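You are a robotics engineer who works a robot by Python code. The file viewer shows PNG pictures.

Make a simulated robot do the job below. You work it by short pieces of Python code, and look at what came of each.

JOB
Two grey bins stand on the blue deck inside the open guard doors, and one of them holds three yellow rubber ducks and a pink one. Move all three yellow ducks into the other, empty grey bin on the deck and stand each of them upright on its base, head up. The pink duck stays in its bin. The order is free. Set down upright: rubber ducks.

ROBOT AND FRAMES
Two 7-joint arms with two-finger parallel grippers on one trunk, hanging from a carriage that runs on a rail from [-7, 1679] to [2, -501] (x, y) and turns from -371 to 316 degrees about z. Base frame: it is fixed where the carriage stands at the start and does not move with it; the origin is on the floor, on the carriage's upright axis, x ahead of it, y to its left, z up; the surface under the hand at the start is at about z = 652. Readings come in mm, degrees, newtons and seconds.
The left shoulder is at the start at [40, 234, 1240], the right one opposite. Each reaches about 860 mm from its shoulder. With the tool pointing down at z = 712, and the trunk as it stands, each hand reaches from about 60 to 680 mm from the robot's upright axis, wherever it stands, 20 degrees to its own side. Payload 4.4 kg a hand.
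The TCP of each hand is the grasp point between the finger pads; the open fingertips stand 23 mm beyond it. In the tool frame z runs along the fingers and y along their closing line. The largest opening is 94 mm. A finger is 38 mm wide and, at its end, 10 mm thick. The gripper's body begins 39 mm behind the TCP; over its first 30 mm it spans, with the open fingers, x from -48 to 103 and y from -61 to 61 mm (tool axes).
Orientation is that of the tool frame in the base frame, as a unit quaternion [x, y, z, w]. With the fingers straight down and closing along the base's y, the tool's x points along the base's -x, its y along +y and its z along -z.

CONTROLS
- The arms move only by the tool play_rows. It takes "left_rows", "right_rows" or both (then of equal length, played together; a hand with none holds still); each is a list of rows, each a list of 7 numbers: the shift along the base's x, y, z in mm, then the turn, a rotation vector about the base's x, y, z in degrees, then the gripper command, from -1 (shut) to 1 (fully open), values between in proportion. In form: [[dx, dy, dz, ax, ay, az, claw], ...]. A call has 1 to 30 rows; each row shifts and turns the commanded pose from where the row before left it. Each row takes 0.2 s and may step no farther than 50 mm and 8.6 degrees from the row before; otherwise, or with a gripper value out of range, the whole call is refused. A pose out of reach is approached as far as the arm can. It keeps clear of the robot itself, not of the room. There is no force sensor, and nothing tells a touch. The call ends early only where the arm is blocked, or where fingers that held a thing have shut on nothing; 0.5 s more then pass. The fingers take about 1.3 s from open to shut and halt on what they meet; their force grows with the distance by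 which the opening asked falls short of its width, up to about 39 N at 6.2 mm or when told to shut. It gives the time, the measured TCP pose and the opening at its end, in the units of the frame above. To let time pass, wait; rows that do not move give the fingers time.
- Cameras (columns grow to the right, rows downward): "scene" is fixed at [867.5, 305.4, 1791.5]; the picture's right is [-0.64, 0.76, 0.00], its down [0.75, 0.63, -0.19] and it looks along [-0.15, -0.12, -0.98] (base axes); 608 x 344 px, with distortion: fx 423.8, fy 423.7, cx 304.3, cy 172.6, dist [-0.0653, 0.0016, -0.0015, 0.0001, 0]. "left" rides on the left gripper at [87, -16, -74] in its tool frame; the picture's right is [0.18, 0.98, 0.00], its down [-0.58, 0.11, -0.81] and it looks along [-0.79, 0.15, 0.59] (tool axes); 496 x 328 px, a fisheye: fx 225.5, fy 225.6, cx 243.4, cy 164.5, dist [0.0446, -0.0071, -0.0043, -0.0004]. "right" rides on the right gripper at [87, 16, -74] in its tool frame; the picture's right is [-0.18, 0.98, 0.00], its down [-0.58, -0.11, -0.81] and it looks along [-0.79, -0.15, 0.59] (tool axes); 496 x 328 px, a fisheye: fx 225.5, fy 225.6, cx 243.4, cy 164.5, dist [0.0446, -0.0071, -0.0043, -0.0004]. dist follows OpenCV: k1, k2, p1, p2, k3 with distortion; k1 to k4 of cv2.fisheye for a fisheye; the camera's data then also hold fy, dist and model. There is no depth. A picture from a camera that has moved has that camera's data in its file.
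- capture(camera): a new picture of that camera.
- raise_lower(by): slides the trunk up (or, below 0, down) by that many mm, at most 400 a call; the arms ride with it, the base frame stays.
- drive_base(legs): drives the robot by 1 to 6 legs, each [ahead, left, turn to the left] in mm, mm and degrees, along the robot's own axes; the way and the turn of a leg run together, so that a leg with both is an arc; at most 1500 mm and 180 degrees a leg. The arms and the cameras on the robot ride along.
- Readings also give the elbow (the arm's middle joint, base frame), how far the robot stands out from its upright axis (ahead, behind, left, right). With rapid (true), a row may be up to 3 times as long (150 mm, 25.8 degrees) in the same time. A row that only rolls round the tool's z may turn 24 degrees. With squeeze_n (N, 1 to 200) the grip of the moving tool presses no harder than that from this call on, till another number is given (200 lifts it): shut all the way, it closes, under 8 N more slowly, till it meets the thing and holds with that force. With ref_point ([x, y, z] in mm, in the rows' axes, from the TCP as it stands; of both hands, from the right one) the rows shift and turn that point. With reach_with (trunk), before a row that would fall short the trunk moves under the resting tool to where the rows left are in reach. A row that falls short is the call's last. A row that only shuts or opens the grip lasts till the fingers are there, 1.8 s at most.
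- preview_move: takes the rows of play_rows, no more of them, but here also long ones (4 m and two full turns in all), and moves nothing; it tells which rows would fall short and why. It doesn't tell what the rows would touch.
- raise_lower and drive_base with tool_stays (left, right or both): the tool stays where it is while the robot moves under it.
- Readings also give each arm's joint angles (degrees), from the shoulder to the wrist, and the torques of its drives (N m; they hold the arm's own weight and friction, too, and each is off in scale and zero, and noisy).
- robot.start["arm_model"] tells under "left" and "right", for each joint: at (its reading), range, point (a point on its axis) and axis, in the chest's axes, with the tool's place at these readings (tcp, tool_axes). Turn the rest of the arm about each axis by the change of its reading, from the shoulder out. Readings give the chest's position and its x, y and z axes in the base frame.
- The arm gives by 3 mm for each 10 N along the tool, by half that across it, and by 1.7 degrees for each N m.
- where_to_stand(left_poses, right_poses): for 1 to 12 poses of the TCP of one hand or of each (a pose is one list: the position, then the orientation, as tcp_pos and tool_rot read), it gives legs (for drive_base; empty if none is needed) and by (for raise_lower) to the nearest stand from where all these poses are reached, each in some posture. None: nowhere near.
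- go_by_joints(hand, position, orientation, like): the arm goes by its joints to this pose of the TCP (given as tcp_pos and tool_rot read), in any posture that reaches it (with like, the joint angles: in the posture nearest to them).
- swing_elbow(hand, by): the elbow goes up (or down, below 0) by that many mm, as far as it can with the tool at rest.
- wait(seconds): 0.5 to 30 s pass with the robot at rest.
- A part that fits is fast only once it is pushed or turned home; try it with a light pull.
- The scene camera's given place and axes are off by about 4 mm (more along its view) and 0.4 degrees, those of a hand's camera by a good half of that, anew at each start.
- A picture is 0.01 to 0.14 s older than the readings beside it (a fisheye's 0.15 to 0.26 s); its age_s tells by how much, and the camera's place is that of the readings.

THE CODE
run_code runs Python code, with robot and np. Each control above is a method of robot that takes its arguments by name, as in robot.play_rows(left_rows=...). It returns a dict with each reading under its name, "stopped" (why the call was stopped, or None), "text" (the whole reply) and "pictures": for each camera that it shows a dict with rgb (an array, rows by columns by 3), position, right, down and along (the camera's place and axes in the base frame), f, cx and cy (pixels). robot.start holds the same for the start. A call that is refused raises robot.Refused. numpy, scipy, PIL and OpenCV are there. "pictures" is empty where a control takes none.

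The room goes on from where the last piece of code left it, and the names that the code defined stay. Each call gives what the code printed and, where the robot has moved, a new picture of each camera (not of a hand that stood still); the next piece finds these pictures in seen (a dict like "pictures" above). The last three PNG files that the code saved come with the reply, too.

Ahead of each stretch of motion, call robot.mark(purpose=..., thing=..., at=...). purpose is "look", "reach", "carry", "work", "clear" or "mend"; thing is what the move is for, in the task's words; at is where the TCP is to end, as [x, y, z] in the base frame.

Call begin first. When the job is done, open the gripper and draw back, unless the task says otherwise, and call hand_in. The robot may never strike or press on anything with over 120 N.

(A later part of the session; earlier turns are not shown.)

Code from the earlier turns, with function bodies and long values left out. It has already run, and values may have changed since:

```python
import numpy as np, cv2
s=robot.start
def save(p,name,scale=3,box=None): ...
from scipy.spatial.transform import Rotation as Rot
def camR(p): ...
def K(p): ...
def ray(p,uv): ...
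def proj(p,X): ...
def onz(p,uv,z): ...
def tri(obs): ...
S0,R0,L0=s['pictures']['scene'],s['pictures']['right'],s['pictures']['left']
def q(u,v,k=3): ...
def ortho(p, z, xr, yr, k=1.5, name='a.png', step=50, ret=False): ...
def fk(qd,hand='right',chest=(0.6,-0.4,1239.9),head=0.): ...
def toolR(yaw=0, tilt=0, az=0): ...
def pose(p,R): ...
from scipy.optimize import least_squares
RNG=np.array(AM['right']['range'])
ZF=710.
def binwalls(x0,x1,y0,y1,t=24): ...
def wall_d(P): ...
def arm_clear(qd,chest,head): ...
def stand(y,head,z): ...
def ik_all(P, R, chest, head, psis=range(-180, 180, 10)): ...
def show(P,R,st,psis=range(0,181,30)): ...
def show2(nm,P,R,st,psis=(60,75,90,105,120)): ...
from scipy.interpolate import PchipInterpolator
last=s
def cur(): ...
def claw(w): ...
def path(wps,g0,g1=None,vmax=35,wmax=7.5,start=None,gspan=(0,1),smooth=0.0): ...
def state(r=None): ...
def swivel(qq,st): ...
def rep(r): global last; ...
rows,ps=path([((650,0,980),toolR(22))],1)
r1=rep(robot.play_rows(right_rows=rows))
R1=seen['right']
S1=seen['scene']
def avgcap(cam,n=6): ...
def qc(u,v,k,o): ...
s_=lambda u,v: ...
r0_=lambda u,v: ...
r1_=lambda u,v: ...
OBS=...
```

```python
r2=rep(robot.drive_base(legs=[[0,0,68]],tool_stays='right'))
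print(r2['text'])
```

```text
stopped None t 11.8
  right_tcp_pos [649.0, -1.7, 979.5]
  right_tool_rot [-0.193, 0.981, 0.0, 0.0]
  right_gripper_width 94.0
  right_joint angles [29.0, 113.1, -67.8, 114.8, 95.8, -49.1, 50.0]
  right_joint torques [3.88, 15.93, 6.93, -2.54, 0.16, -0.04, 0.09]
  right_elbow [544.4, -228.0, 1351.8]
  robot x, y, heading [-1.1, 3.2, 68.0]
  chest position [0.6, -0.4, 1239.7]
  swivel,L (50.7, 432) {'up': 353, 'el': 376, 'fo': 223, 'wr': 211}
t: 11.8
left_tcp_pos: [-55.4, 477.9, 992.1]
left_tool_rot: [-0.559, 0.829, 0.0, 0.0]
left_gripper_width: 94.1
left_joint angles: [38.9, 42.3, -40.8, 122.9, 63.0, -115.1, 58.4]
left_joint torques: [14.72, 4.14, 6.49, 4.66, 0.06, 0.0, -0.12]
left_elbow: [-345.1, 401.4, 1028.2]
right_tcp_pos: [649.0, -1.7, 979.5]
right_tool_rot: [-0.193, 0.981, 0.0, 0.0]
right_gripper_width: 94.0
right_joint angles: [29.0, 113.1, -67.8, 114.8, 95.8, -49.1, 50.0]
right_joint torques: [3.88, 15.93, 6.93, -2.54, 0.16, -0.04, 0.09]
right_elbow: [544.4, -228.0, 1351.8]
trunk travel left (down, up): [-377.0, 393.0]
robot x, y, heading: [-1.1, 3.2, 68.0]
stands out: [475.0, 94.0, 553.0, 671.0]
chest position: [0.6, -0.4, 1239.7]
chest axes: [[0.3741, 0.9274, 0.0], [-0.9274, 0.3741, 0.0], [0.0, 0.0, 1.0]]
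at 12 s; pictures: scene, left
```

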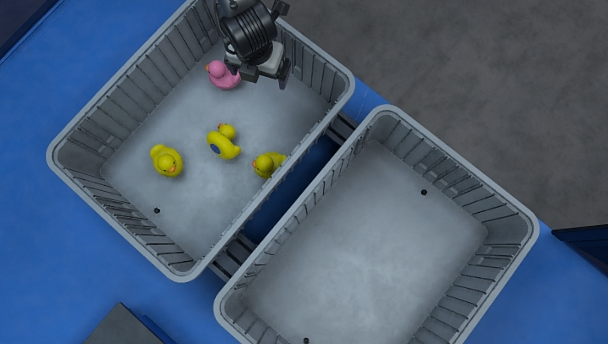

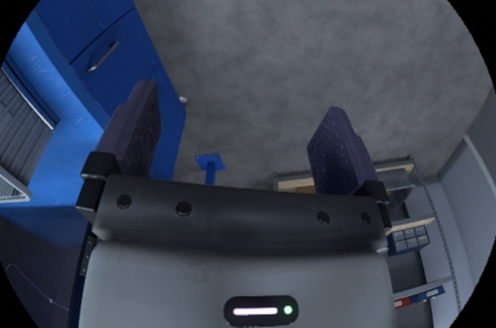

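```python
L2=seen['left'];S2=seen['scene']
print('post foot',onz(L2,(210,162),0),'shelf foot',onz(L2,(275,175),0),onz(L2,(410,158),0))
def jac(qq,st):
    tcp,T,p,a=fk(qq,chest=st[0],head=st[1]);return tcp,T,np.r_[np.cross(a,tcp-p).T/1000,a.T]
MID=RNG.mean(1)
def step_ik(qq,P,R,st,k=0.0,W=np.ones(7)):
    qq=np.array(qq,float)
    for it in range(8):
        tcp,T,J=jac(qq,st);e=np.r_[(P-tcp)/1000,(R*Rot.from_matrix(T).inv()).as_rotvec()]
        Wi=np.diag(1/W);Jp=Wi@J.T@np.linalg.inv(J@Wi@J.T+1e-5*np.eye(6));dq=np.degrees(Jp@e)*(0.5 if it<3 else 1)
        if it==0: dq+=(np.eye(7)-Jp@J)@(k*(MID-qq))
        qq=np.clip(qq+dq,RNG[:,0],RNG[:,1])
    return qq
for k in (0,0.01,0.03,0.1):
    qq=s['right_joint angles']
    for P,R in ps: qq=step_ik(qq,P,R,stand(0,0,1240),k)
    a=qq.round(0);qq=r1['right_joint angles']
    for h in np.linspace(0,68,45): qq=step_ik(qq,*ps[-1],stand(0,h,1240),k)
    print(k,a,qq.round(0))
print(r1['right_joint angles'],r2['right_joint angles'])
def sim(poses,k=0.0,q0=None,st=None,every=2):
    qq=last['right_joint angles'] if q0 is None else q0;st=st or state()
    for i,(P,R) in enumerate(poses):
        qq=step_ik(qq,P,R,st,k)
        if i%every==every-1 or i==len(poses)-1: print(i,P.round(0),qq.round(0).astype(int),swivel(qq,st),'err',round(np.linalg.norm(fk(qq,chest=st[0],head=st[1])[0]-P)),'arm',int(min(arm_clear(qq,*st).values())))
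    return qq
rows,ps2=path([((750,55,850),toolR(122,12,80))],1,claw(66))
sim(ps2);sim(ps2,0.03)
save(L2,'a.png',3)
```

```text
post foot [ 467.92055207 1729.72084933    0.        ] shelf foot [ -21.00740551 2017.86677757    0.        ] [-1296.63170894  2017.32778035     0.        ]
0 [ 68.  -1. -59.  50.  53. -98.  21.] [ 32. 113. -69. 115.  95. -51.  51.]
0.01 [ 68.  -1. -58.  50.  52. -98.  20.] [ 20. 115. -63. 115.  99. -45.  50.]
0.03 [ 67.  -2. -56.  50.  50. -99.  20.] [ 11. 117. -58. 115. 102. -40.  48.]
0.1 [  65.   -3.  -50.   50.   44. -101.   18.] [ -28.   48.   48.  115.   60. -114.   37.]
[71.5, 0.7, -67.5, 50.2, 61.5, -94.5, 22.9] [29.0, 113.1, -67.8, 114.8, 95.8, -49.1, 50.0]
1 [658.   4. 967.] [ 29 111 -68 113  94 -48  42] (51.1, 440) err 0 arm 203
3 [673.  12. 949.] [ 29 108 -69 110  92 -46  28] (51.6, 456) err 0 arm 185
5 [687.  20. 931.] [ 29 105 -69 106  91 -44  14] (51.9, 472) err 0 arm 168
7 [700.  27. 914.] [ 29 102 -70 102  91 -42  -2] (52.2, 489) err 0 arm 153
9 [714.  35. 897.] [ 29  99 -71  98  93 -40 -19] (52.6, 508) err 0 arm 138
11 [727.  42. 879.] [ 29  96 -71  93  96 -38 -38] (53.2, 529) err 0 arm 122
13 [742.  51. 860.] [ 30  93 -72  87 101 -37 -58] (54.0, 553) err 0 arm 106
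15 [750.  55. 850.] [ 30  90 -72  83 104 -38 -69] (54.6, 566) err 0 arm 97
1 [658.   4. 967.] [ 29 111 -68 113  94 -48  42] (51.0, 440) err 0 arm 203
3 [673.  12. 949.] [ 28 108 -68 110  92 -46  28] (51.3, 456) err 0 arm 185
5 [687.  20. 931.] [ 28 105 -69 106  91 -44  14] (51.5, 472) err 0 arm 168
7 [700.  27. 914.] [ 27 103 -69 102  92 -41  -2] (51.7, 489) err 0 arm 153
9 [714.  35. 897.] [ 27 100 -69  98  93 -39 -19] (52.1, 508) err 0 arm 138
11 [727.  42. 879.] [ 27  96 -69  93  97 -38 -38] (52.7, 529) err 0 arm 122
13 [742.  51. 860.] [ 26  93 -69  87 101 -37 -58] (53.7, 553) err 0 arm 106
15 [750.  55. 850.] [ 26  90 -68  83 104 -37 -69] (54.5, 566) err 0 arm 97
at 12 s; pictures: a.png
```

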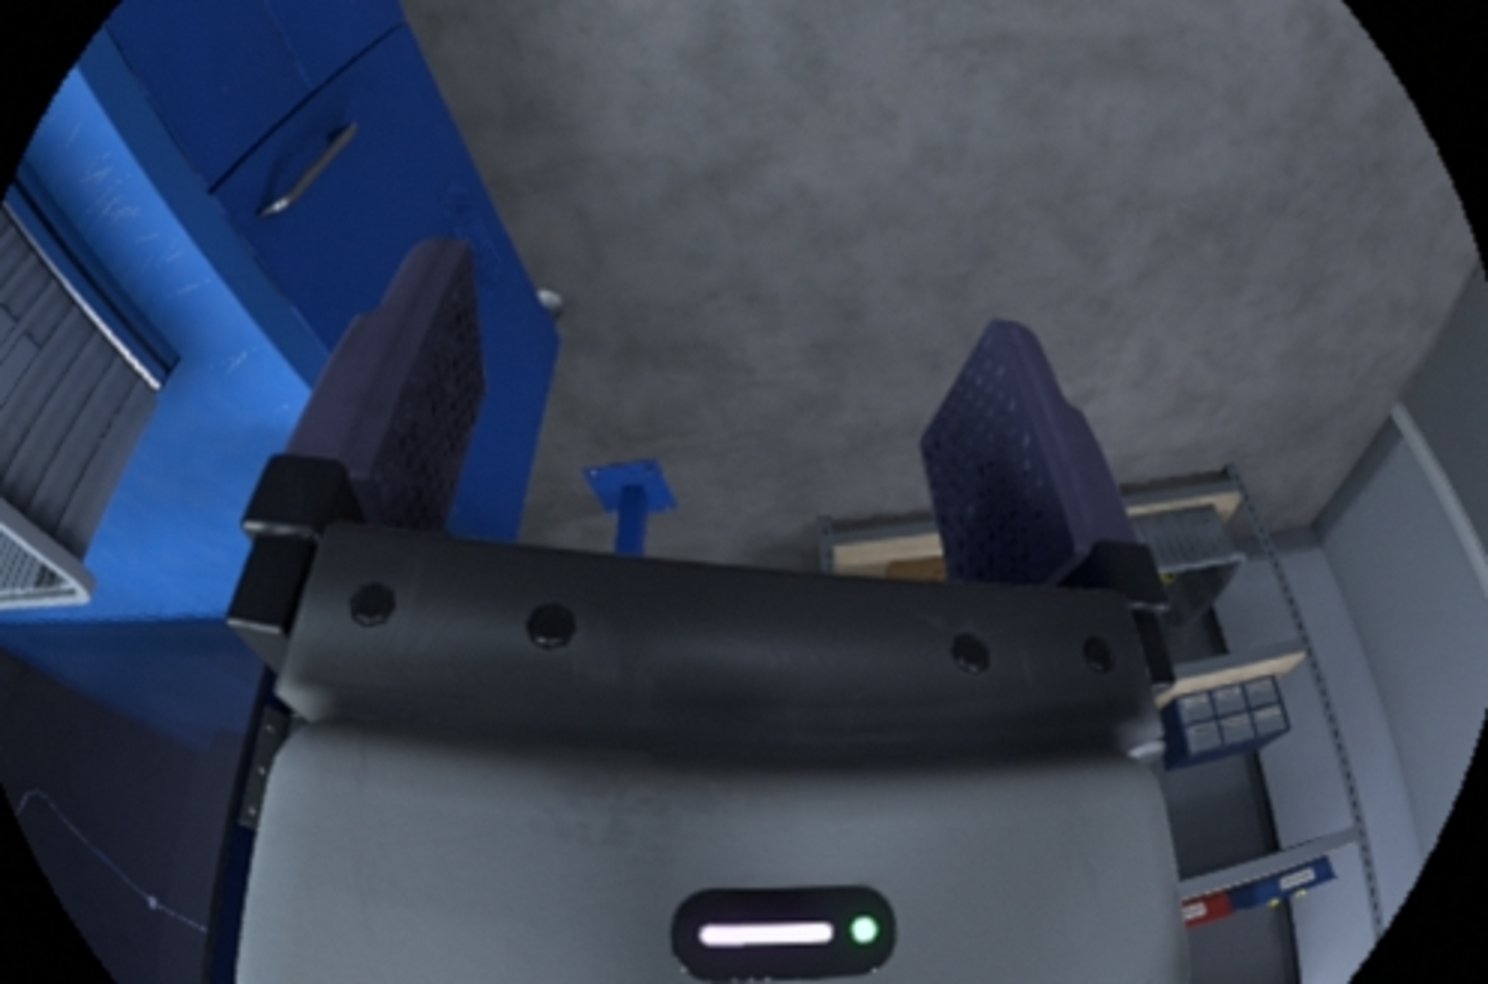

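```python
def boxpts(x,y,z,n=5): return np.array(np.meshgrid(np.linspace(*x,n),np.linspace(*y,n),np.linspace(*z,n))).reshape(3,-1).T
CAMA=np.array([[-0.18,0.98,0],[-0.58,-0.11,-0.81],[-0.79,-0.15,0.59]])
def handpts(w):
    d={}
    d['fing']=np.r_[boxpts((-19,19),(w/2,w/2+10),(0,23)),boxpts((-19,19),(-w/2-10,-w/2),(0,23)),boxpts((-21,21),(w/2,w/2+14),(-55,0)),boxpts((-21,21),(-w/2-14,-w/2),(-55,0))]
    d['body']=np.r_[boxpts((-32,32),(-50,50),(-100,-39)),boxpts((-50,-28),(-17,17),(-90,-50))]
    a=np.linspace(0,2*np.pi,16);d['neck']=np.array([(40*np.cos(t),40*np.sin(t),z) for t in a for z in (-105,-130,-160)])
    d['cam']=boxpts((-15,15),(-15,15),(-26,2),3)@CAMA+[87,16,-74]
    return d
WALLS=binwalls(492,1087,-275,160,26)+binwalls(490,1085,222,660,26)
def hand_clear(P,R,w):
    o={}
    for k,v in handpts(w).items():
        X=R.apply(v)+P;o[k]=(int(wall_d(X).min()),int(X[:,2].min()-ZF))
    return o
RC=toolR(118,16,110);HC=np.array([763,84,766.]);GC=HC-7*RC.as_matrix()[:,2]
print(GC,hand_clear(GC,RC,64))
preC=GC-75*RC.as_matrix()[:,2]
rows,ps=path([((735,35,930),toolR(80,10,110)),(preC,RC)],1,claw(64),wmax=8.2)
for P,R in ps[::2]: print(P.round(0),hand_clear(P,R,94))
sim(ps);print(len(rows),robot.preview_move(right_rows=rows)['text'])
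robot.mark(purpose='reach',thing='yellow duck by the bin wall',at=GC.round(0).tolist())
r3=rep(robot.play_rows(right_rows=rows))
```

```text
[763.6599147   82.18689928 772.72883187] {'fing': (10, 33), 'body': (11, 89), 'neck': (40, 152), 'cam': (140, 94)}
[654.   0. 979.] {'fing': (89, 245), 'body': (134, 307), 'neck': (201, 373), 'cam': (138, 329)}
[677.   8. 974.] {'fing': (83, 237), 'body': (129, 299), 'neck': (197, 366), 'cam': (144, 322)}
[701.  18. 961.] {'fing': (75, 222), 'body': (118, 283), 'neck': (184, 350), 'cam': (153, 304)}
[723.  28. 942.] {'fing': (69, 202), 'body': (104, 262), 'neck': (165, 330), 'cam': (170, 280)}
[743.  40. 919.] {'fing': (68, 179), 'body': (87, 238), 'neck': (142, 304), 'cam': (172, 252)}
[758.  51. 885.] {'fing': (47, 146), 'body': (54, 204), 'neck': (111, 268), 'cam': (170, 212)}
[769.  61. 852.] {'fing': (26, 113), 'body': (33, 169), 'neck': (82, 232), 'cam': (163, 174)}
1 [665.   4. 978.] [ 30 112 -68 112  98 -49  37] (52.0, 447) err 0 arm 211
3 [690.  13. 968.] [ 33 109 -69 105 102 -49  15] (54.0, 476) err 0 arm 201
5 [713.  23. 952.] [ 35 105 -71  99 106 -49  -6] (55.8, 505) err 0 arm 185
7 [733.  34. 932.] [ 36 100 -72  92 109 -49 -27] (57.2, 534) err 0 arm 165
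9 [751.  46. 903.] [ 37  95 -74  84 113 -48 -48] (57.8, 563) err 0 arm 137
11 [765.  57. 865.] [ 37  89 -75  76 118 -46 -71] (57.1, 592) err 0 arm 105
13 [771.  63. 845.] [ 36  86 -76  71 121 -45 -83] (56.7, 607) err 0 arm 88
14 every row is in reach
stopped None t 15.0
  right_tcp_pos [771.5, 64.3, 844.2]
  right_tool_rot [0.848, -0.511, -0.109, -0.086]
  right_gripper_width 64.1
  right_joint angles [34.5, 85.4, -74.0, 70.2, 121.0, -46.1, -82.7]
  right_joint torques [8.84, 18.38, 7.59, -2.68, 0.29, 0.0, 0.13]
  right_elbow [589.9, -153.5, 1197.3]
  robot x, y, heading [-1.1, 3.2, 68.0]
  chest position [0.6, -0.4, 1239.7]
  swivel,L (57.1, 609) {'up': 257, 'el': 229, 'fo': 99, 'wr': 87}
at 15 s; pictures: scene, right
```

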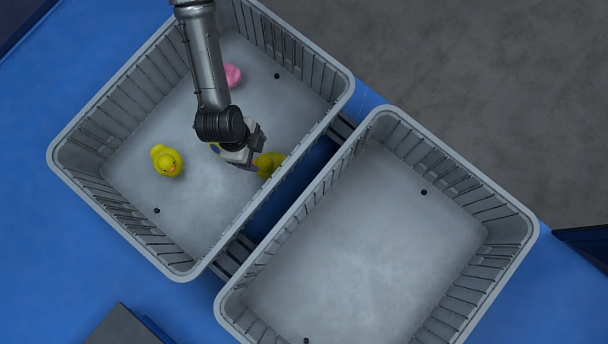

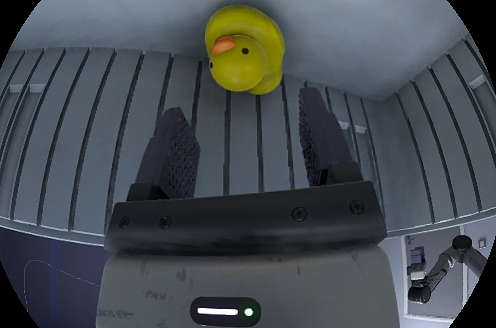

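```python
R3=seen['right'];S3=seen['scene']
save(R3,'a.png',3)
save(R3,'b.png',8,(150,0,340,140))
save(S3,'c.png',8,(180,90,310,200))
print(proj(R3,HC))
```

```text
[245.15555323  70.76245311]
at 15 s; pictures: a.png, b.png, c.png
```

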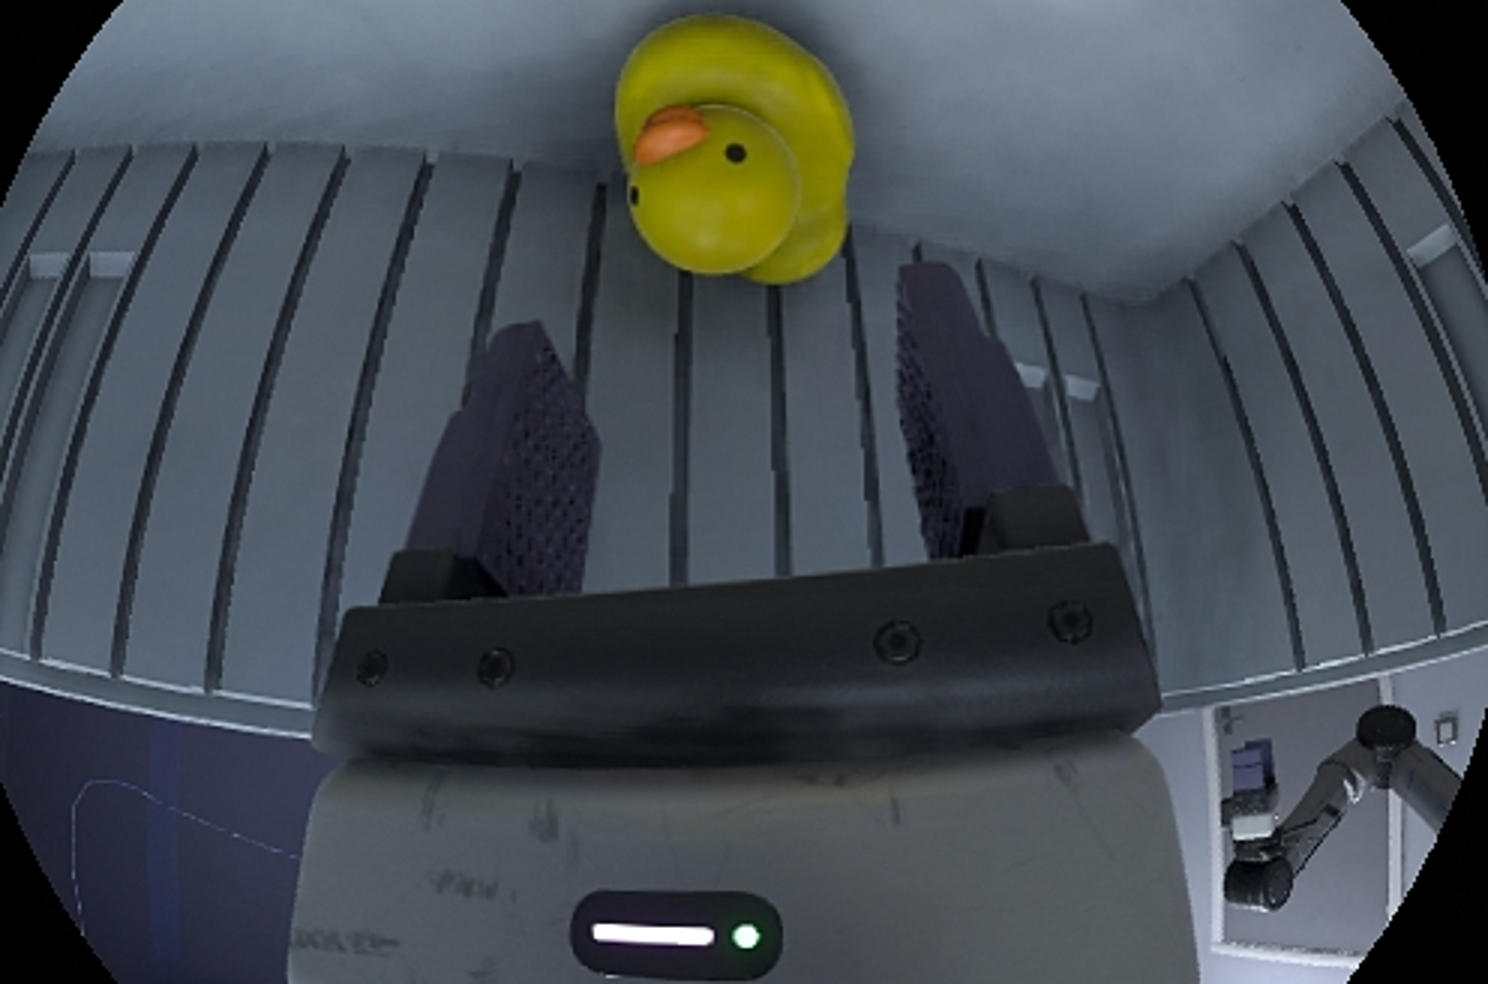

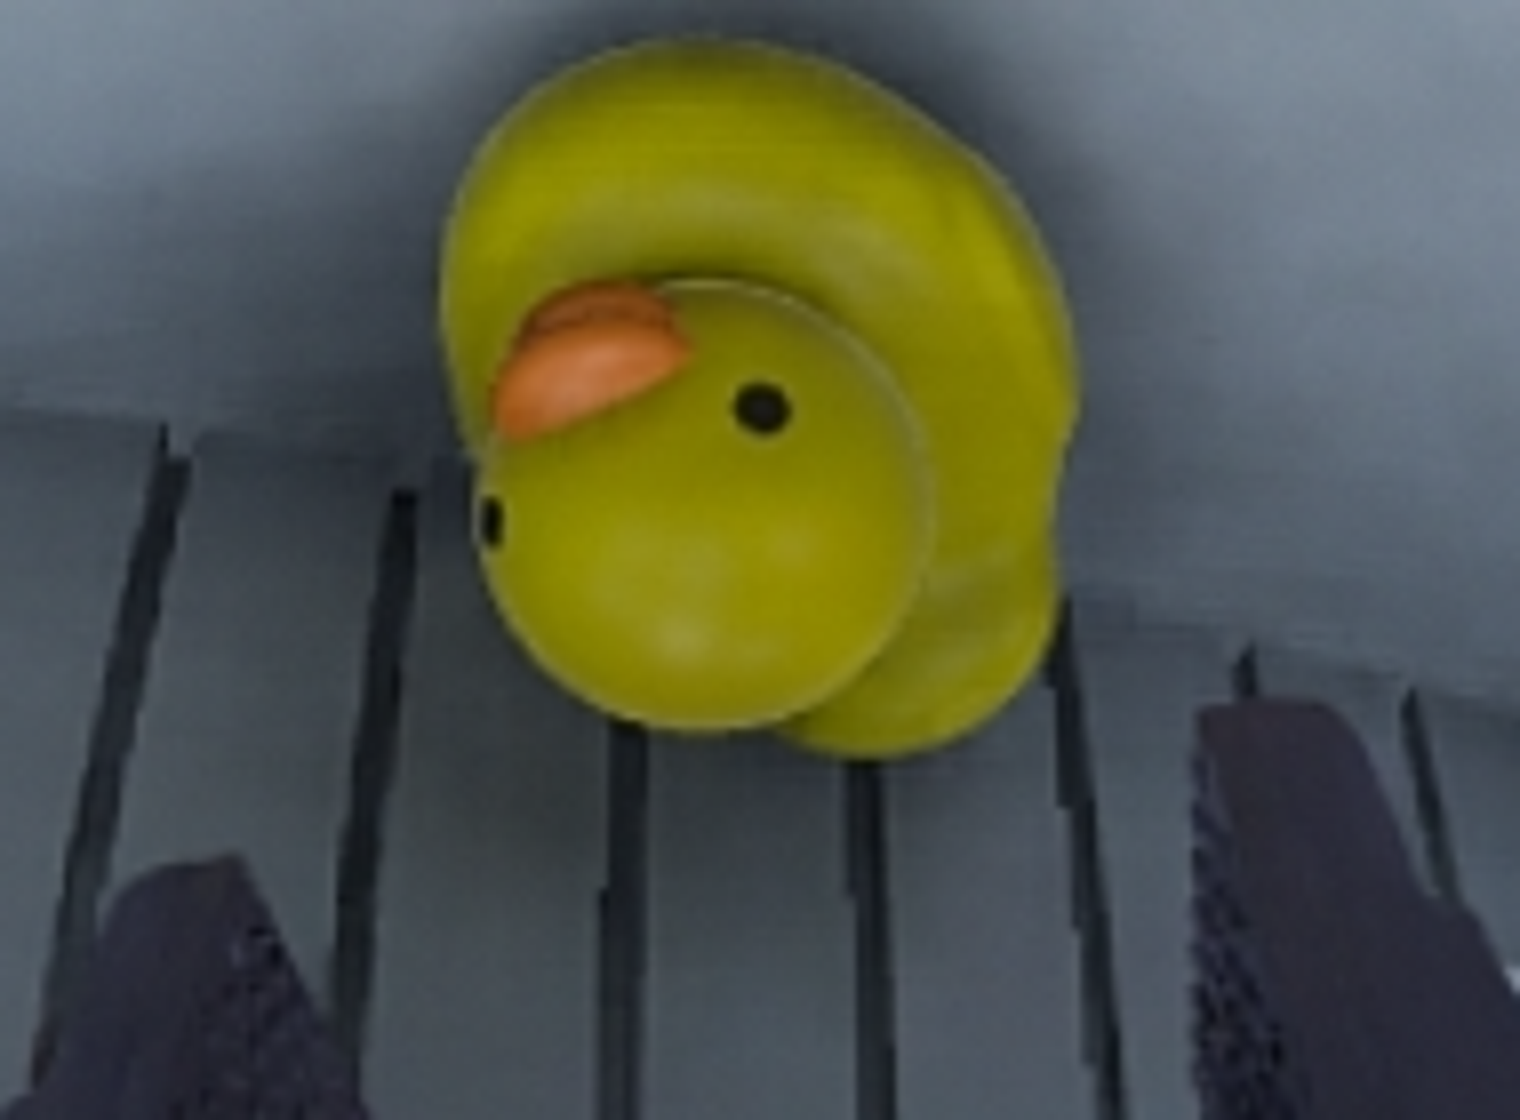

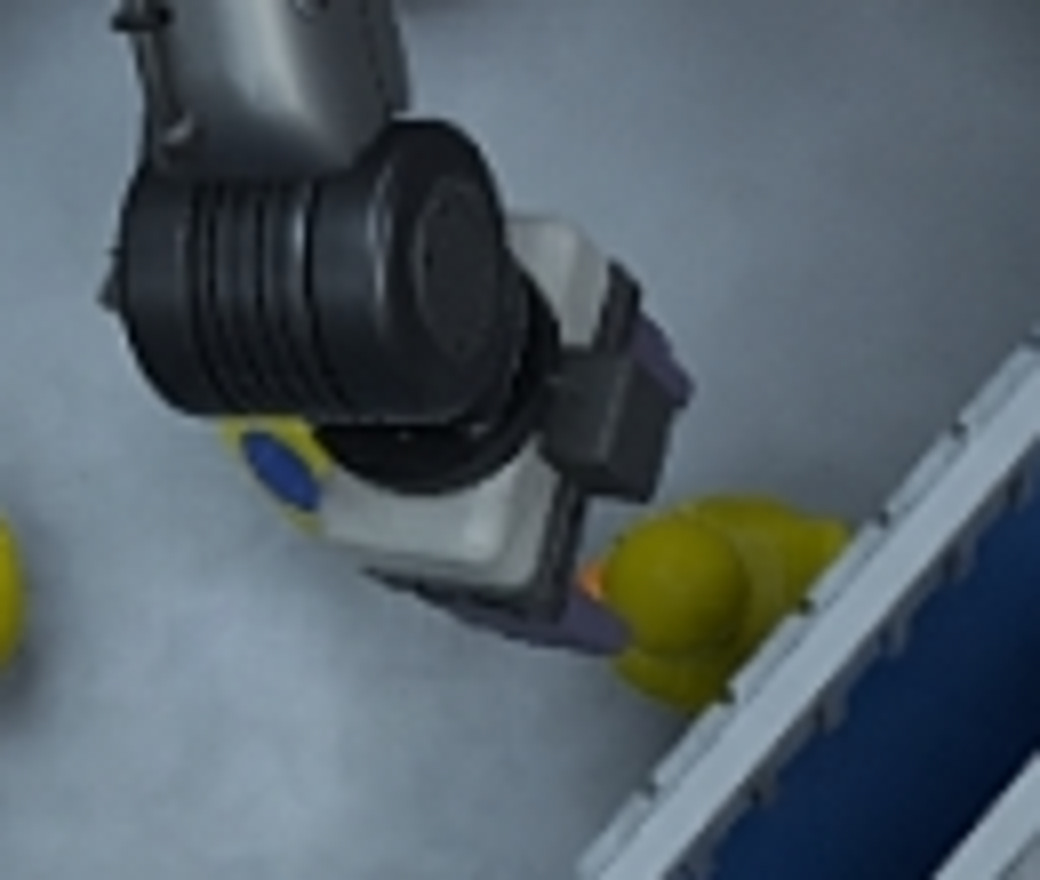

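```python
r3_=lambda u,v:(R3,qc(u,v,8,(150,0)))
OBS['Chead']=[s_(1071,985),r1_(1063,474),r3_(707,505)]
OBS['Ceye']=[s_(1019,938),r1_(965,483),r3_(762,408)]
OBS['Ceye2']=[s_(1022,1031),r3_(489,521)]
OBS['Ahead']=[s_(293,985),r0_(705,868)]
OBS.pop('Cbeak',None)
RAD=[('Chead',R3,228/8),('Chead',R1,110/8),('Bhead',R1,108/8),('Bhead',R0,85/8)]
# nominal mount of the right camera from the picture data and readings
def mount(p,r):
    Rt=Rot.from_quat(r['right_tool_rot']).as_matrix();return Rt.T@(p['position']-np.array(r['right_tcp_pos'])),Rt.T@camR(p)
ms=[mount(R0,s),mount(R1,r1),mount(R3,r3)]
MP=np.mean([m[0] for m in ms],0);MR=Rot.from_matrix([m[1] for m in ms]).mean().as_matrix();print([m[0].round(1) for m in ms])
TC=dict(R0);TC.update(position=MP,right=MR[:,0],down=MR[:,1],along=MR[:,2])
def adj(p,d):
    Rm=camR(p);o=dict(p);o['position']=p['position']+Rm@d[:3];Rm=Rm@Rot.from_rotvec(np.radians(d[3:])).as_matrix()
    o['right'],o['down'],o['along']=Rm.T;return o
FT=[((1,32.05),qc(1200,705,8,(150,0))),((1,-32.05),qc(238,857,8,(150,0))),((-1,-32.05),q(601,440)),((1,47),q(982,260)),((1,-47),q(472,335)),((-1,-47),q(543,452))]
def ba(pics):
    names=list(OBS);X0=np.array([tri(OBS[k])[0] for k in names]);idx={id(p):i for i,p in enumerate(pics)};n=len(pics)
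    def cam(p,x): return adj(p,x[:6]) if p['model']!='fisheye' else adj(adj(p,x[6:12]),x[14+6*idx[id(p)]:20+6*idx[id(p)]])
    def f(x):
        X=x[14+6*n:].reshape(-1,3);r=[x[:6]/[3,3,6,.3,.3,.3],x[6:12]/[1.6,1.6,2.5,.2,.2,.2],(x[14:14+6*n].reshape(-1,6)/[.5,.5,.5,.1,.1,.1]).ravel()]
        for k,Xk in zip(names,X):
            for p,uv in OBS[k]: r.append((proj(cam(p,x),Xk)-uv)/.4)
        for k,p,rp in RAD:
            c=cam(p,x);Xk=X[names.index(k)];uv=proj(c,Xk);a=np.arccos(ray(c,uv+[rp,0])@ray(c,uv-[rp,0]))/2
            r.append([(a-np.arcsin(x[12]/np.linalg.norm(Xk-c['position'])))*225/.3])
        for (sx,y),uv in FT: r.append((proj(adj(TC,x[6:12]),(sx*x[13],y,23))-uv)/1.5)
        return np.concatenate(r)
    o=least_squares(f,np.r_[np.zeros(12),22,15,np.zeros(6*n),X0.ravel()]);x=o.x
    sd=np.sqrt(np.diag(np.linalg.inv(o.jac.T@o.jac)))
    print('cost',round(2*o.cost,1),'dof',len(o.fun)-len(x),'scene',x[:6].round(2),'hand',x[6:12].round(2),'rad,tip',x[12:14].round(1))
    PT={k:v for k,v in zip(names,x[14+6*n:].reshape(-1,3))}
    for k,e in zip(names,sd[14+6*n:].reshape(-1,3)): print(k,PT[k].round(1),e.round(1))
    return x,PT,(lambda p:cam(p,x) if (id(p) in idx or p['model']!='fisheye') else adj(p,x[6:12]))
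xb,PT,cal=ba([R0,R1,R3])
e=PT['Ceye']-PT['Ceye2'];print('C heading',np.degrees(np.arctan2(e[1],e[0]))+90,np.linalg.norm(e))
for z in (700,705,710):
    print(z,[onz(cal(R3),q(*uv),z).round(0) for uv in [(197,143),(428,150),(917,241),(1085,294)]],[onz(cal(R1),q(*uv),z).round(0) for uv in [(980,124),(958,172),(885,338)]])
```

```text
[array([ 88.2,  14.2, -73.8]), array([ 85.9,  16.6, -73.9]), array([ 88.8,  16.2, -73.3])]
cost 24.1 dof 37 scene [-0.44  1.83  6.61 -0.56 -0.11 -0.01] hand [ 0.44  0.34 -0.33  0.21  0.09 -0.1 ] rad,tip [22.6 18. ]
Bhead [765.1 -47.5 725. ] [1.2 1.  2.1]
Beye [753.  -60.6 734.7] [1.2 1.  2.1]
Chead [767.9  86.5 755.4] [0.7 1.  1.4]
Ceye [768.9  65.7 763.8] [0.7 0.9 1.4]
Abeak [928.6 -78.3 753.2] [1.7 1.3 2.2]
bolt [1036.9  -56.1  698. ] [2.1 1.5 2.7]
Phead [ 658.9 -172.5  755.2] [1.2 1.3 2.1]
Ceye2 [789.5  86.  763.9] [0.7 1.3 1.5]
Ahead [ 925.9 -101.8  752.4] [1.7 1.5 2.4]
C heading -45.32098142554014 28.869267508030386
700 [array([955., 141., 700.]), array([860., 139., 700.]), array([665., 138., 700.]), array([568., 138., 700.])] [array([671., 140., 700.]), array([703., 140., 700.]), array([833., 142., 700.])]
705 [array([951., 137., 705.]), array([858., 135., 705.]), array([669., 134., 705.]), array([574., 133., 705.])] [array([669., 138., 705.]), array([701., 138., 705.]), array([829., 140., 705.])]
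710 [array([947., 132., 710.]), array([857., 130., 710.]), array([672., 129., 710.]), array([580., 129., 710.])] [array([668., 136., 710.]), array([699., 135., 710.]), array([825., 137., 710.])]
at 15 s; pictures: none, as the robot has not moved
```

```python
ZF=699.;ZR=900.
WALLS=binwalls(497,1095,-278,163,25)+binwalls(495,1093,222,665,25)
MP=np.array([87.3,15.8,-73.8])
def campose(p):
    Rt=camR(p)@MR.T;return p['position']-Rt@MP,Rot.from_matrix(Rt)
def cur():
    a,b=np.array(last['right_tcp_pos'],float),Rot.from_quat(last['right_tool_rot'])
    st=state();f=fk(last['right_joint angles'],chest=st[0],head=st[1])
    return (a+f[0])/2,Rot.concatenate([b,Rot.from_matrix(f[1])]).mean()
print(last['right_tcp_pos'],campose(R3)[0].round(1),fk(last['right_joint angles'],chest=state()[0],head=state()[1])[0].round(1))
RC=toolR(121,15,112);HC=PT['Chead'].copy();GC=HC-6*RC.as_matrix()[:,2]
print(GC,hand_clear(GC,RC,64))
rows,ps=path([(GC,RC)],claw(64),vmax=22)
r4=rep(robot.play_rows(right_rows=rows))
R4=robot.capture(camera='right')['pictures']['right']
r5=rep(robot.play_rows(right_rows=[[0,0,0,0,0,0,-1]],squeeze_n=25))
save(R4,'a.png',3)
```

```text
[771.5, 64.3, 844.2] [771.7  62.9 843.2] [771.8  62.9 842.9]
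[768.51529413  85.05785464 761.1840283 ] {'fing': (10, 33), 'body': (10, 89), 'neck': (39, 153), 'cam': (138, 95)}
stopped None t 16.6
  right_tcp_pos [769.2, 85.4, 761.3]
  right_tool_rot [0.864, -0.486, -0.103, -0.082]
  right_gripper_width 64.1
  right_joint angles [31.7, 73.1, -73.1, 56.4, 120.7, -44.7, -90.3]
  right_joint torques [9.91, 17.86, 6.01, -2.55, 0.28, -0.05, 0.12]
  right_elbow [588.1, -104.4, 1127.8]
  robot x, y, heading [-1.1, 3.2, 68.0]
  chest position [0.6, -0.4, 1239.7]
  swivel,L (58.5, 647) {'up': 202, 'el': 168, 'fo': 48, 'wr': 36}
stopped None t 18.2
  right_tcp_pos [769.2, 85.4, 761.4]
  right_tool_rot [0.864, -0.486, -0.103, -0.082]
  right_gripper_width 44.1
  right_joint angles [31.7, 73.1, -73.1, 56.4, 120.7, -44.7, -90.3]
  right_joint torques [10.17, 18.09, 6.17, -2.77, 0.2, -0.07, 0.13]
  right_elbow [588.1, -104.4, 1127.8]
  robot x, y, heading [-1.1, 3.2, 68.0]
  chest position [0.6, -0.4, 1239.7]
  swivel,L (58.5, 647) {'up': 202, 'el': 168, 'fo': 48, 'wr': 36}
at 18 s; pictures: scene, right, a.png
```

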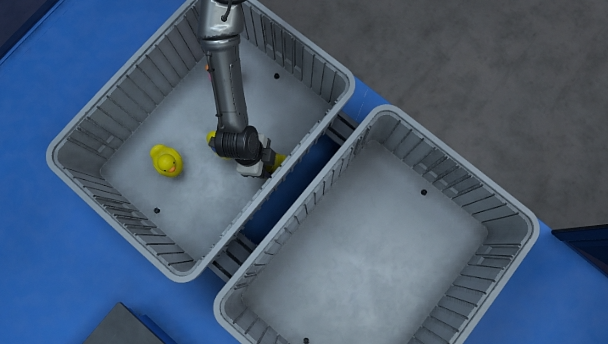

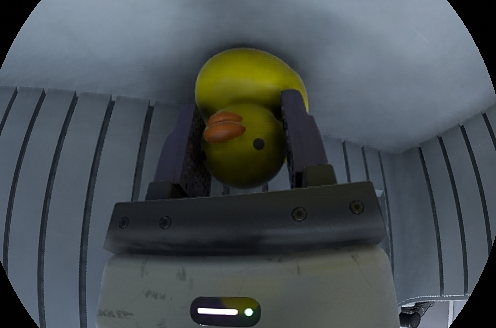

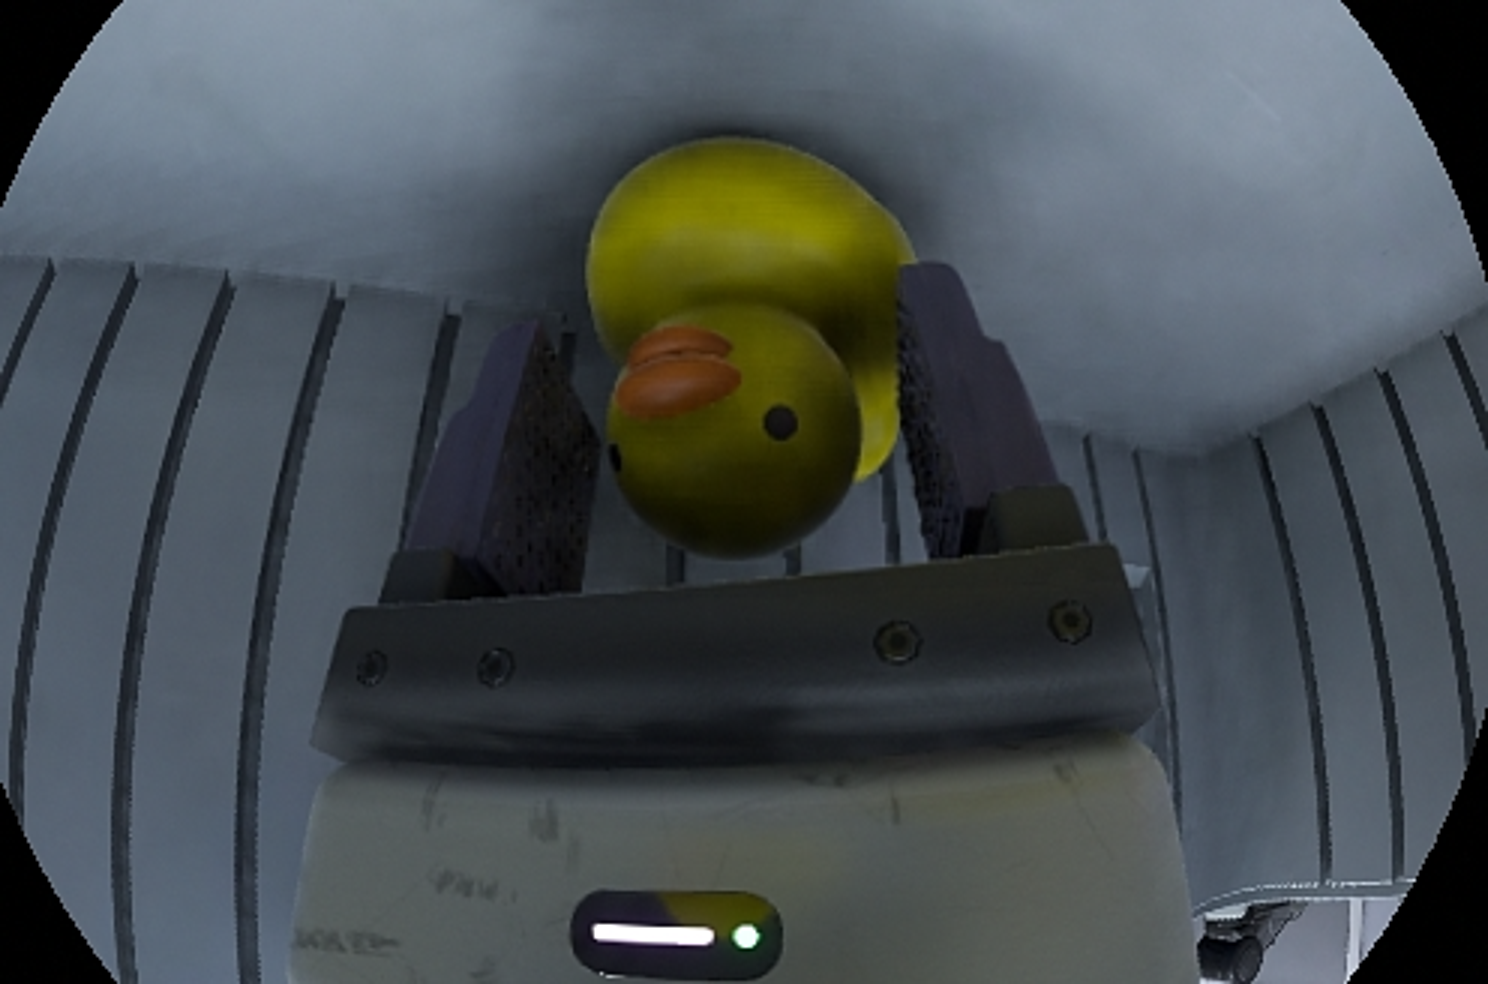

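```python
R5=seen['right']
Pg,Rg=cur();ZC=Pg[2];print(Pg,campose(R5)[0])
Rz=lambda a:Rot.from_euler('z',a,degrees=True)
PC=np.array([618,357,ZC]);RCp=Rz(25)*Rg
wps=[((771,66,850),Rg),((755,78,970),Rz(4)*Rg),((700,195,1008),Rz(13)*Rg),((640,325,975),Rz(22)*Rg),((620,355,870),RCp),(PC+[0,0,22],RCp)]
rows,ps=path(wps,-1,vmax=42)
duckC=Rg.inv().apply(Rz(-45).apply(boxpts((-60,35),(-35,35),(-56,0)))+PT['Chead']-Pg)
for P,R in ps: print(P.round(0),min(v[0] for v in hand_clear(P,R,44).values()),int(wall_d(R.apply(duckC)+P).min()))
sim(ps);pv=robot.preview_move(right_rows=rows)['text'];print(len(rows),pv)
```

```text
[769.44597809  84.83999331 761.2989467 ] [767.23774907  84.24355176 762.50620401]
[770.  80. 777.] 15 -10
[771.  71. 808.] 24 -1
[771.  66. 848.] 29 3
[769.  67. 889.] 33 2
[764.  70. 929.] 32 0
[756.  77. 968.] 56 6
[739. 106. 990.] 67 28
[ 723.  142. 1001.] 74 39
[ 707.  179. 1007.] 78 45
[ 691.  216. 1007.] 80 45
[ 674.  253. 1002.] 73 39
[658. 289. 993.] 65 30
[642. 322. 977.] 65 34
[630. 341. 944.] 63 39
[623. 351. 905.] 42 32
[620. 355. 865.] 9 29
[618. 357. 824.] 5 28
[618. 357. 797.] 5 27
[618. 357. 783.] 5 27
1 [771.  71. 808.] [ 33  80 -73  65 120 -45 -87] (57.5, 624) err 0 arm 66
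3 [769.  67. 889.] [ 36  90 -71  76 117 -50 -81] (60.6, 591) err 0 arm 124
5 [756.  77. 968.] [ 40  96 -66  85 113 -59 -76] (66.9, 561) err 0 arm 187
7 [ 723.  142. 1001.] [ 44  91 -59  89 105 -67 -69] (78.2, 542) err 0 arm 201
9 [ 691.  216. 1007.] [ 49  82 -55  90  97 -75 -63] (89.1, 541) err 0 arm 206
11 [658. 289. 993.] [ 53  70 -56  86  90 -79 -62] (97.0, 555) err 0 arm 191
13 [630. 341. 944.] [ 53  61 -58  80  86 -77 -64] (99.6, 577) err 0 arm 152
15 [620. 355. 865.] [ 49  55 -60  72  83 -71 -69] (98.5, 604) err 0 arm 86
17 [618. 357. 797.] [ 46  49 -61  62  83 -65 -74] (97.8, 632) err 0 arm 30
18 [618. 357. 783.] [ 45  48 -61  60  83 -64 -76] (97.8, 638) err 0 arm 19
19 every row is in reach
at 18 s; pictures: scene
```

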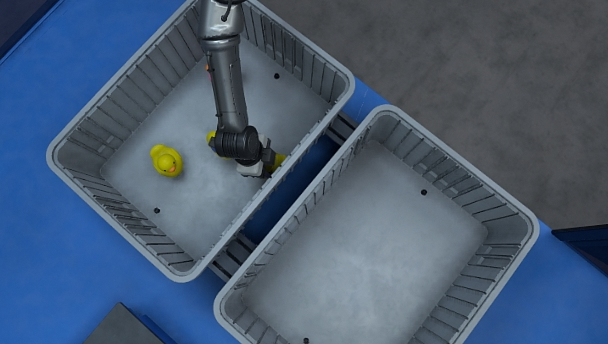

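```python
def simq(poses,q0=None,st=None):
    qq=last['right_joint angles'] if q0 is None else q0;st=st or state();m=1e9;er=0
    for P,R in poses:
        qq=step_ik(qq,P,R,st);m=min(m,min(arm_clear(qq,*st).values()));er=max(er,np.linalg.norm(fk(qq,chest=st[0],head=st[1])[0]-P))
    return qq,m,er
qmid=simq(ps[:9])[0]
res=[]
for x in (600,630,660,690,720):
  for y in (350,380,410,440,470):
    for a in (-60,-40,-20,0,25):
        P=np.array([x,y,ZC]);R=Rz(a)*Rg
        qq,m,er=simq([(P+[0,0,200],R),(P+[0,0,100],R),(P,R)],qmid)
        sw,L=swivel(qq,state());h=min(v[0] for v in hand_clear(P,R,64).values())
        if er<1 and L<682: res.append((min(m,h),x,y,a,round(m),h,sw,L))
for r in sorted(res,reverse=True)[:25]: print(r[1:])
```

```text
(630, 440, -20, 26, 55, 107.8, 681)
(630, 440, -40, 25, 48, 106.3, 674)
(600, 440, 0, 24, 24, 107.7, 674)
(600, 440, -20, 21, 25, 106.1, 664)
(600, 410, 25, 19, 33, 105.5, 670)
(660, 410, -60, 18, 43, 103.1, 669)
(660, 410, -20, 17, 28, 105.4, 680)
(660, 410, -40, 17, 31, 103.7, 673)
(630, 410, 0, 16, 32, 105.1, 673)
(630, 410, -40, 14, 31, 102.3, 655)
(630, 410, -20, 14, 28, 103.3, 662)
(600, 410, 0, 13, 24, 103.5, 655)
(630, 440, -60, 27, 13, 105.8, 672)
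(630, 410, -60, 16, 13, 102.0, 652)
(600, 410, -20, 12, 25, 102.2, 644)
(600, 410, -40, 11, 18, 101.5, 637)
(600, 440, -40, 11, 18, 105.2, 658)
(600, 470, -40, 11, 18, 109.0, 679)
(630, 380, 25, 10, 28, 102.8, 670)
(690, 380, -60, 10, 19, 100.5, 669)
(660, 380, -60, 8, 19, 99.1, 650)
(600, 380, 25, 8, 28, 101.4, 651)
(630, 380, -60, 7, 13, 98.4, 632)
(660, 380, 0, 7, 2, 102.6, 673)
(630, 380, 0, 6, 2, 100.7, 654)
at 18 s; pictures: none, as the robot has not moved
```

```python
PC=np.array([620,433,ZC]);RCp=Rz(-24)*Rg
wps=[((771,60,850),Rg),((755,72,972),Rz(-4)*Rg),((700,215,1008),Rz(-12)*Rg),((642,375,965),Rz(-21)*Rg),((622,429,865),RCp),(PC+[0,0,20],RCp)]
rows,ps=path(wps,-1,vmax=42)
print([(min(v[0] for v in hand_clear(P,R,44).values()),int(wall_d(R.apply(duckC)+P).min())) for P,R in ps])
print(simq(ps+[(PC,RCp)]))
pv=robot.preview_move(right_rows=rows+[[0,0,-20,0,0,0,-1]])['text'];print(len(rows),pv)
if pv.startswith('every'):
    robot.mark(purpose='carry',thing='yellow duck to the empty grey bin',at=PC.round(0).tolist())
    r6=rep(robot.play_rows(right_rows=rows))
```

```text
[(17, -9), (28, 2), (35, 9), (39, 7), (39, 4), (62, 9), (71, 28), (73, 38), (77, 44), (82, 46), (75, 42), (74, 34), (88, 48), (101, 66), (81, 57), (60, 50), (47, 47), (46, 45), (45, 45), (45, 45)]
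(array([ 48.79176853,  35.61483094, -59.69170315,  45.95139832,
        67.98727845, -55.68584069, -25.20428081]), np.float64(21.05200089934229), np.float64(4.4236635449901145e-13))
20 every row is in reach
stopped None t 22.7
  right_tcp_pos [618.5, 433.9, 781.2]
  right_tool_rot [0.745, -0.654, -0.081, -0.102]
  right_gripper_width 44.1
  right_joint angles [50.3, 38.1, -62.4, 50.7, 68.6, -57.1, -21.8]
  right_joint torques [20.96, 6.63, 6.45, 2.41, 0.19, 0.14, 0.07]
  right_elbow [517.6, 104.0, 1053.9]
  robot x, y, heading [-1.1, 3.2, 68.0]
  chest position [0.7, -0.4, 1239.8]
  swivel,L (103.5, 660) {'up': 114, 'el': 83, 'fo': 36, 'wr': 45}
at 23 s; pictures: scene, right
```

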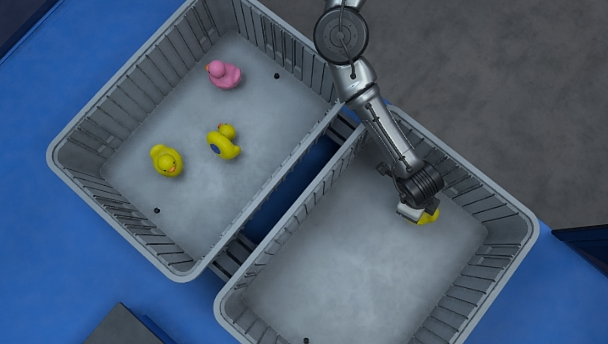

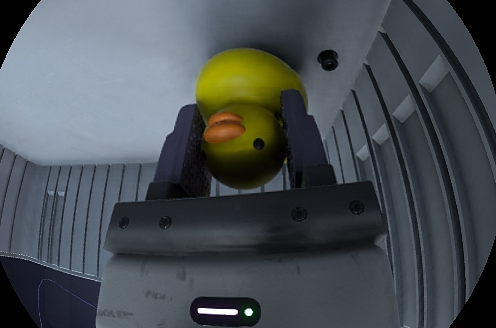

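```python
R6=seen['right']
bt=tri([(cal(S0),q(1272,577)),(cal(R6),(328,60))]);print('bolt',bt)
save(R6,'a.png',8,(270,20,400,120))
if 696<bt[0][2]<708:
    P,R=cur()
    rows,ps=path([((P[0],P[1],ZC-0.3),RCp)],-1,vmax=14)
    r7=rep(robot.play_rows(right_rows=rows))
    R7=robot.capture(camera='right')['pictures']['right']
    robot.mark(purpose='clear',thing='yellow duck',at=[620,425,860])
    r8=rep(robot.play_rows(right_rows=[[0,0,0,0,0,0,claw(66)]]))
```

```text
bolt (array([556. , 442.6, 704.5]), [0.4, 0.4])
stopped None t 23.8
  right_tcp_pos [619.0, 433.1, 762.1]
  right_tool_rot [0.742, -0.657, -0.085, -0.102]
  right_gripper_width 44.1
  right_joint angles [49.3, 36.2, -61.7, 46.6, 69.2, -54.8, -24.1]
  right_joint torques [21.29, 6.57, 5.96, 2.31, 0.05, 0.23, 0.17]
  right_elbow [511.2, 108.8, 1040.5]
  robot x, y, heading [-1.1, 3.2, 68.0]
  chest position [0.6, -0.5, 1239.8]
  swivel,L (104.0, 668) {'up': 106, 'el': 75, 'fo': 22, 'wr': 41}
stopped None t 24.6
  right_tcp_pos [619.3, 433.5, 761.9]
  right_tool_rot [0.742, -0.657, -0.085, -0.103]
  right_gripper_width 65.9
  right_joint angles [49.3, 36.1, -61.7, 46.4, 69.3, -54.8, -24.3]
  right_joint torques [20.7, 6.57, 5.86, 1.58, 0.17, 0.2, 0.06]
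  right_elbow [511.2, 107.4, 1045.0]
  robot x, y, heading [-1.1, 3.2, 68.0]
  chest position [0.6, -0.5, 1239.8]
  swivel,L (104.1, 668) {'up': 105, 'el': 75, 'fo': 22, 'wr': 41}
at 25 s; pictures: scene, right, a.png
```

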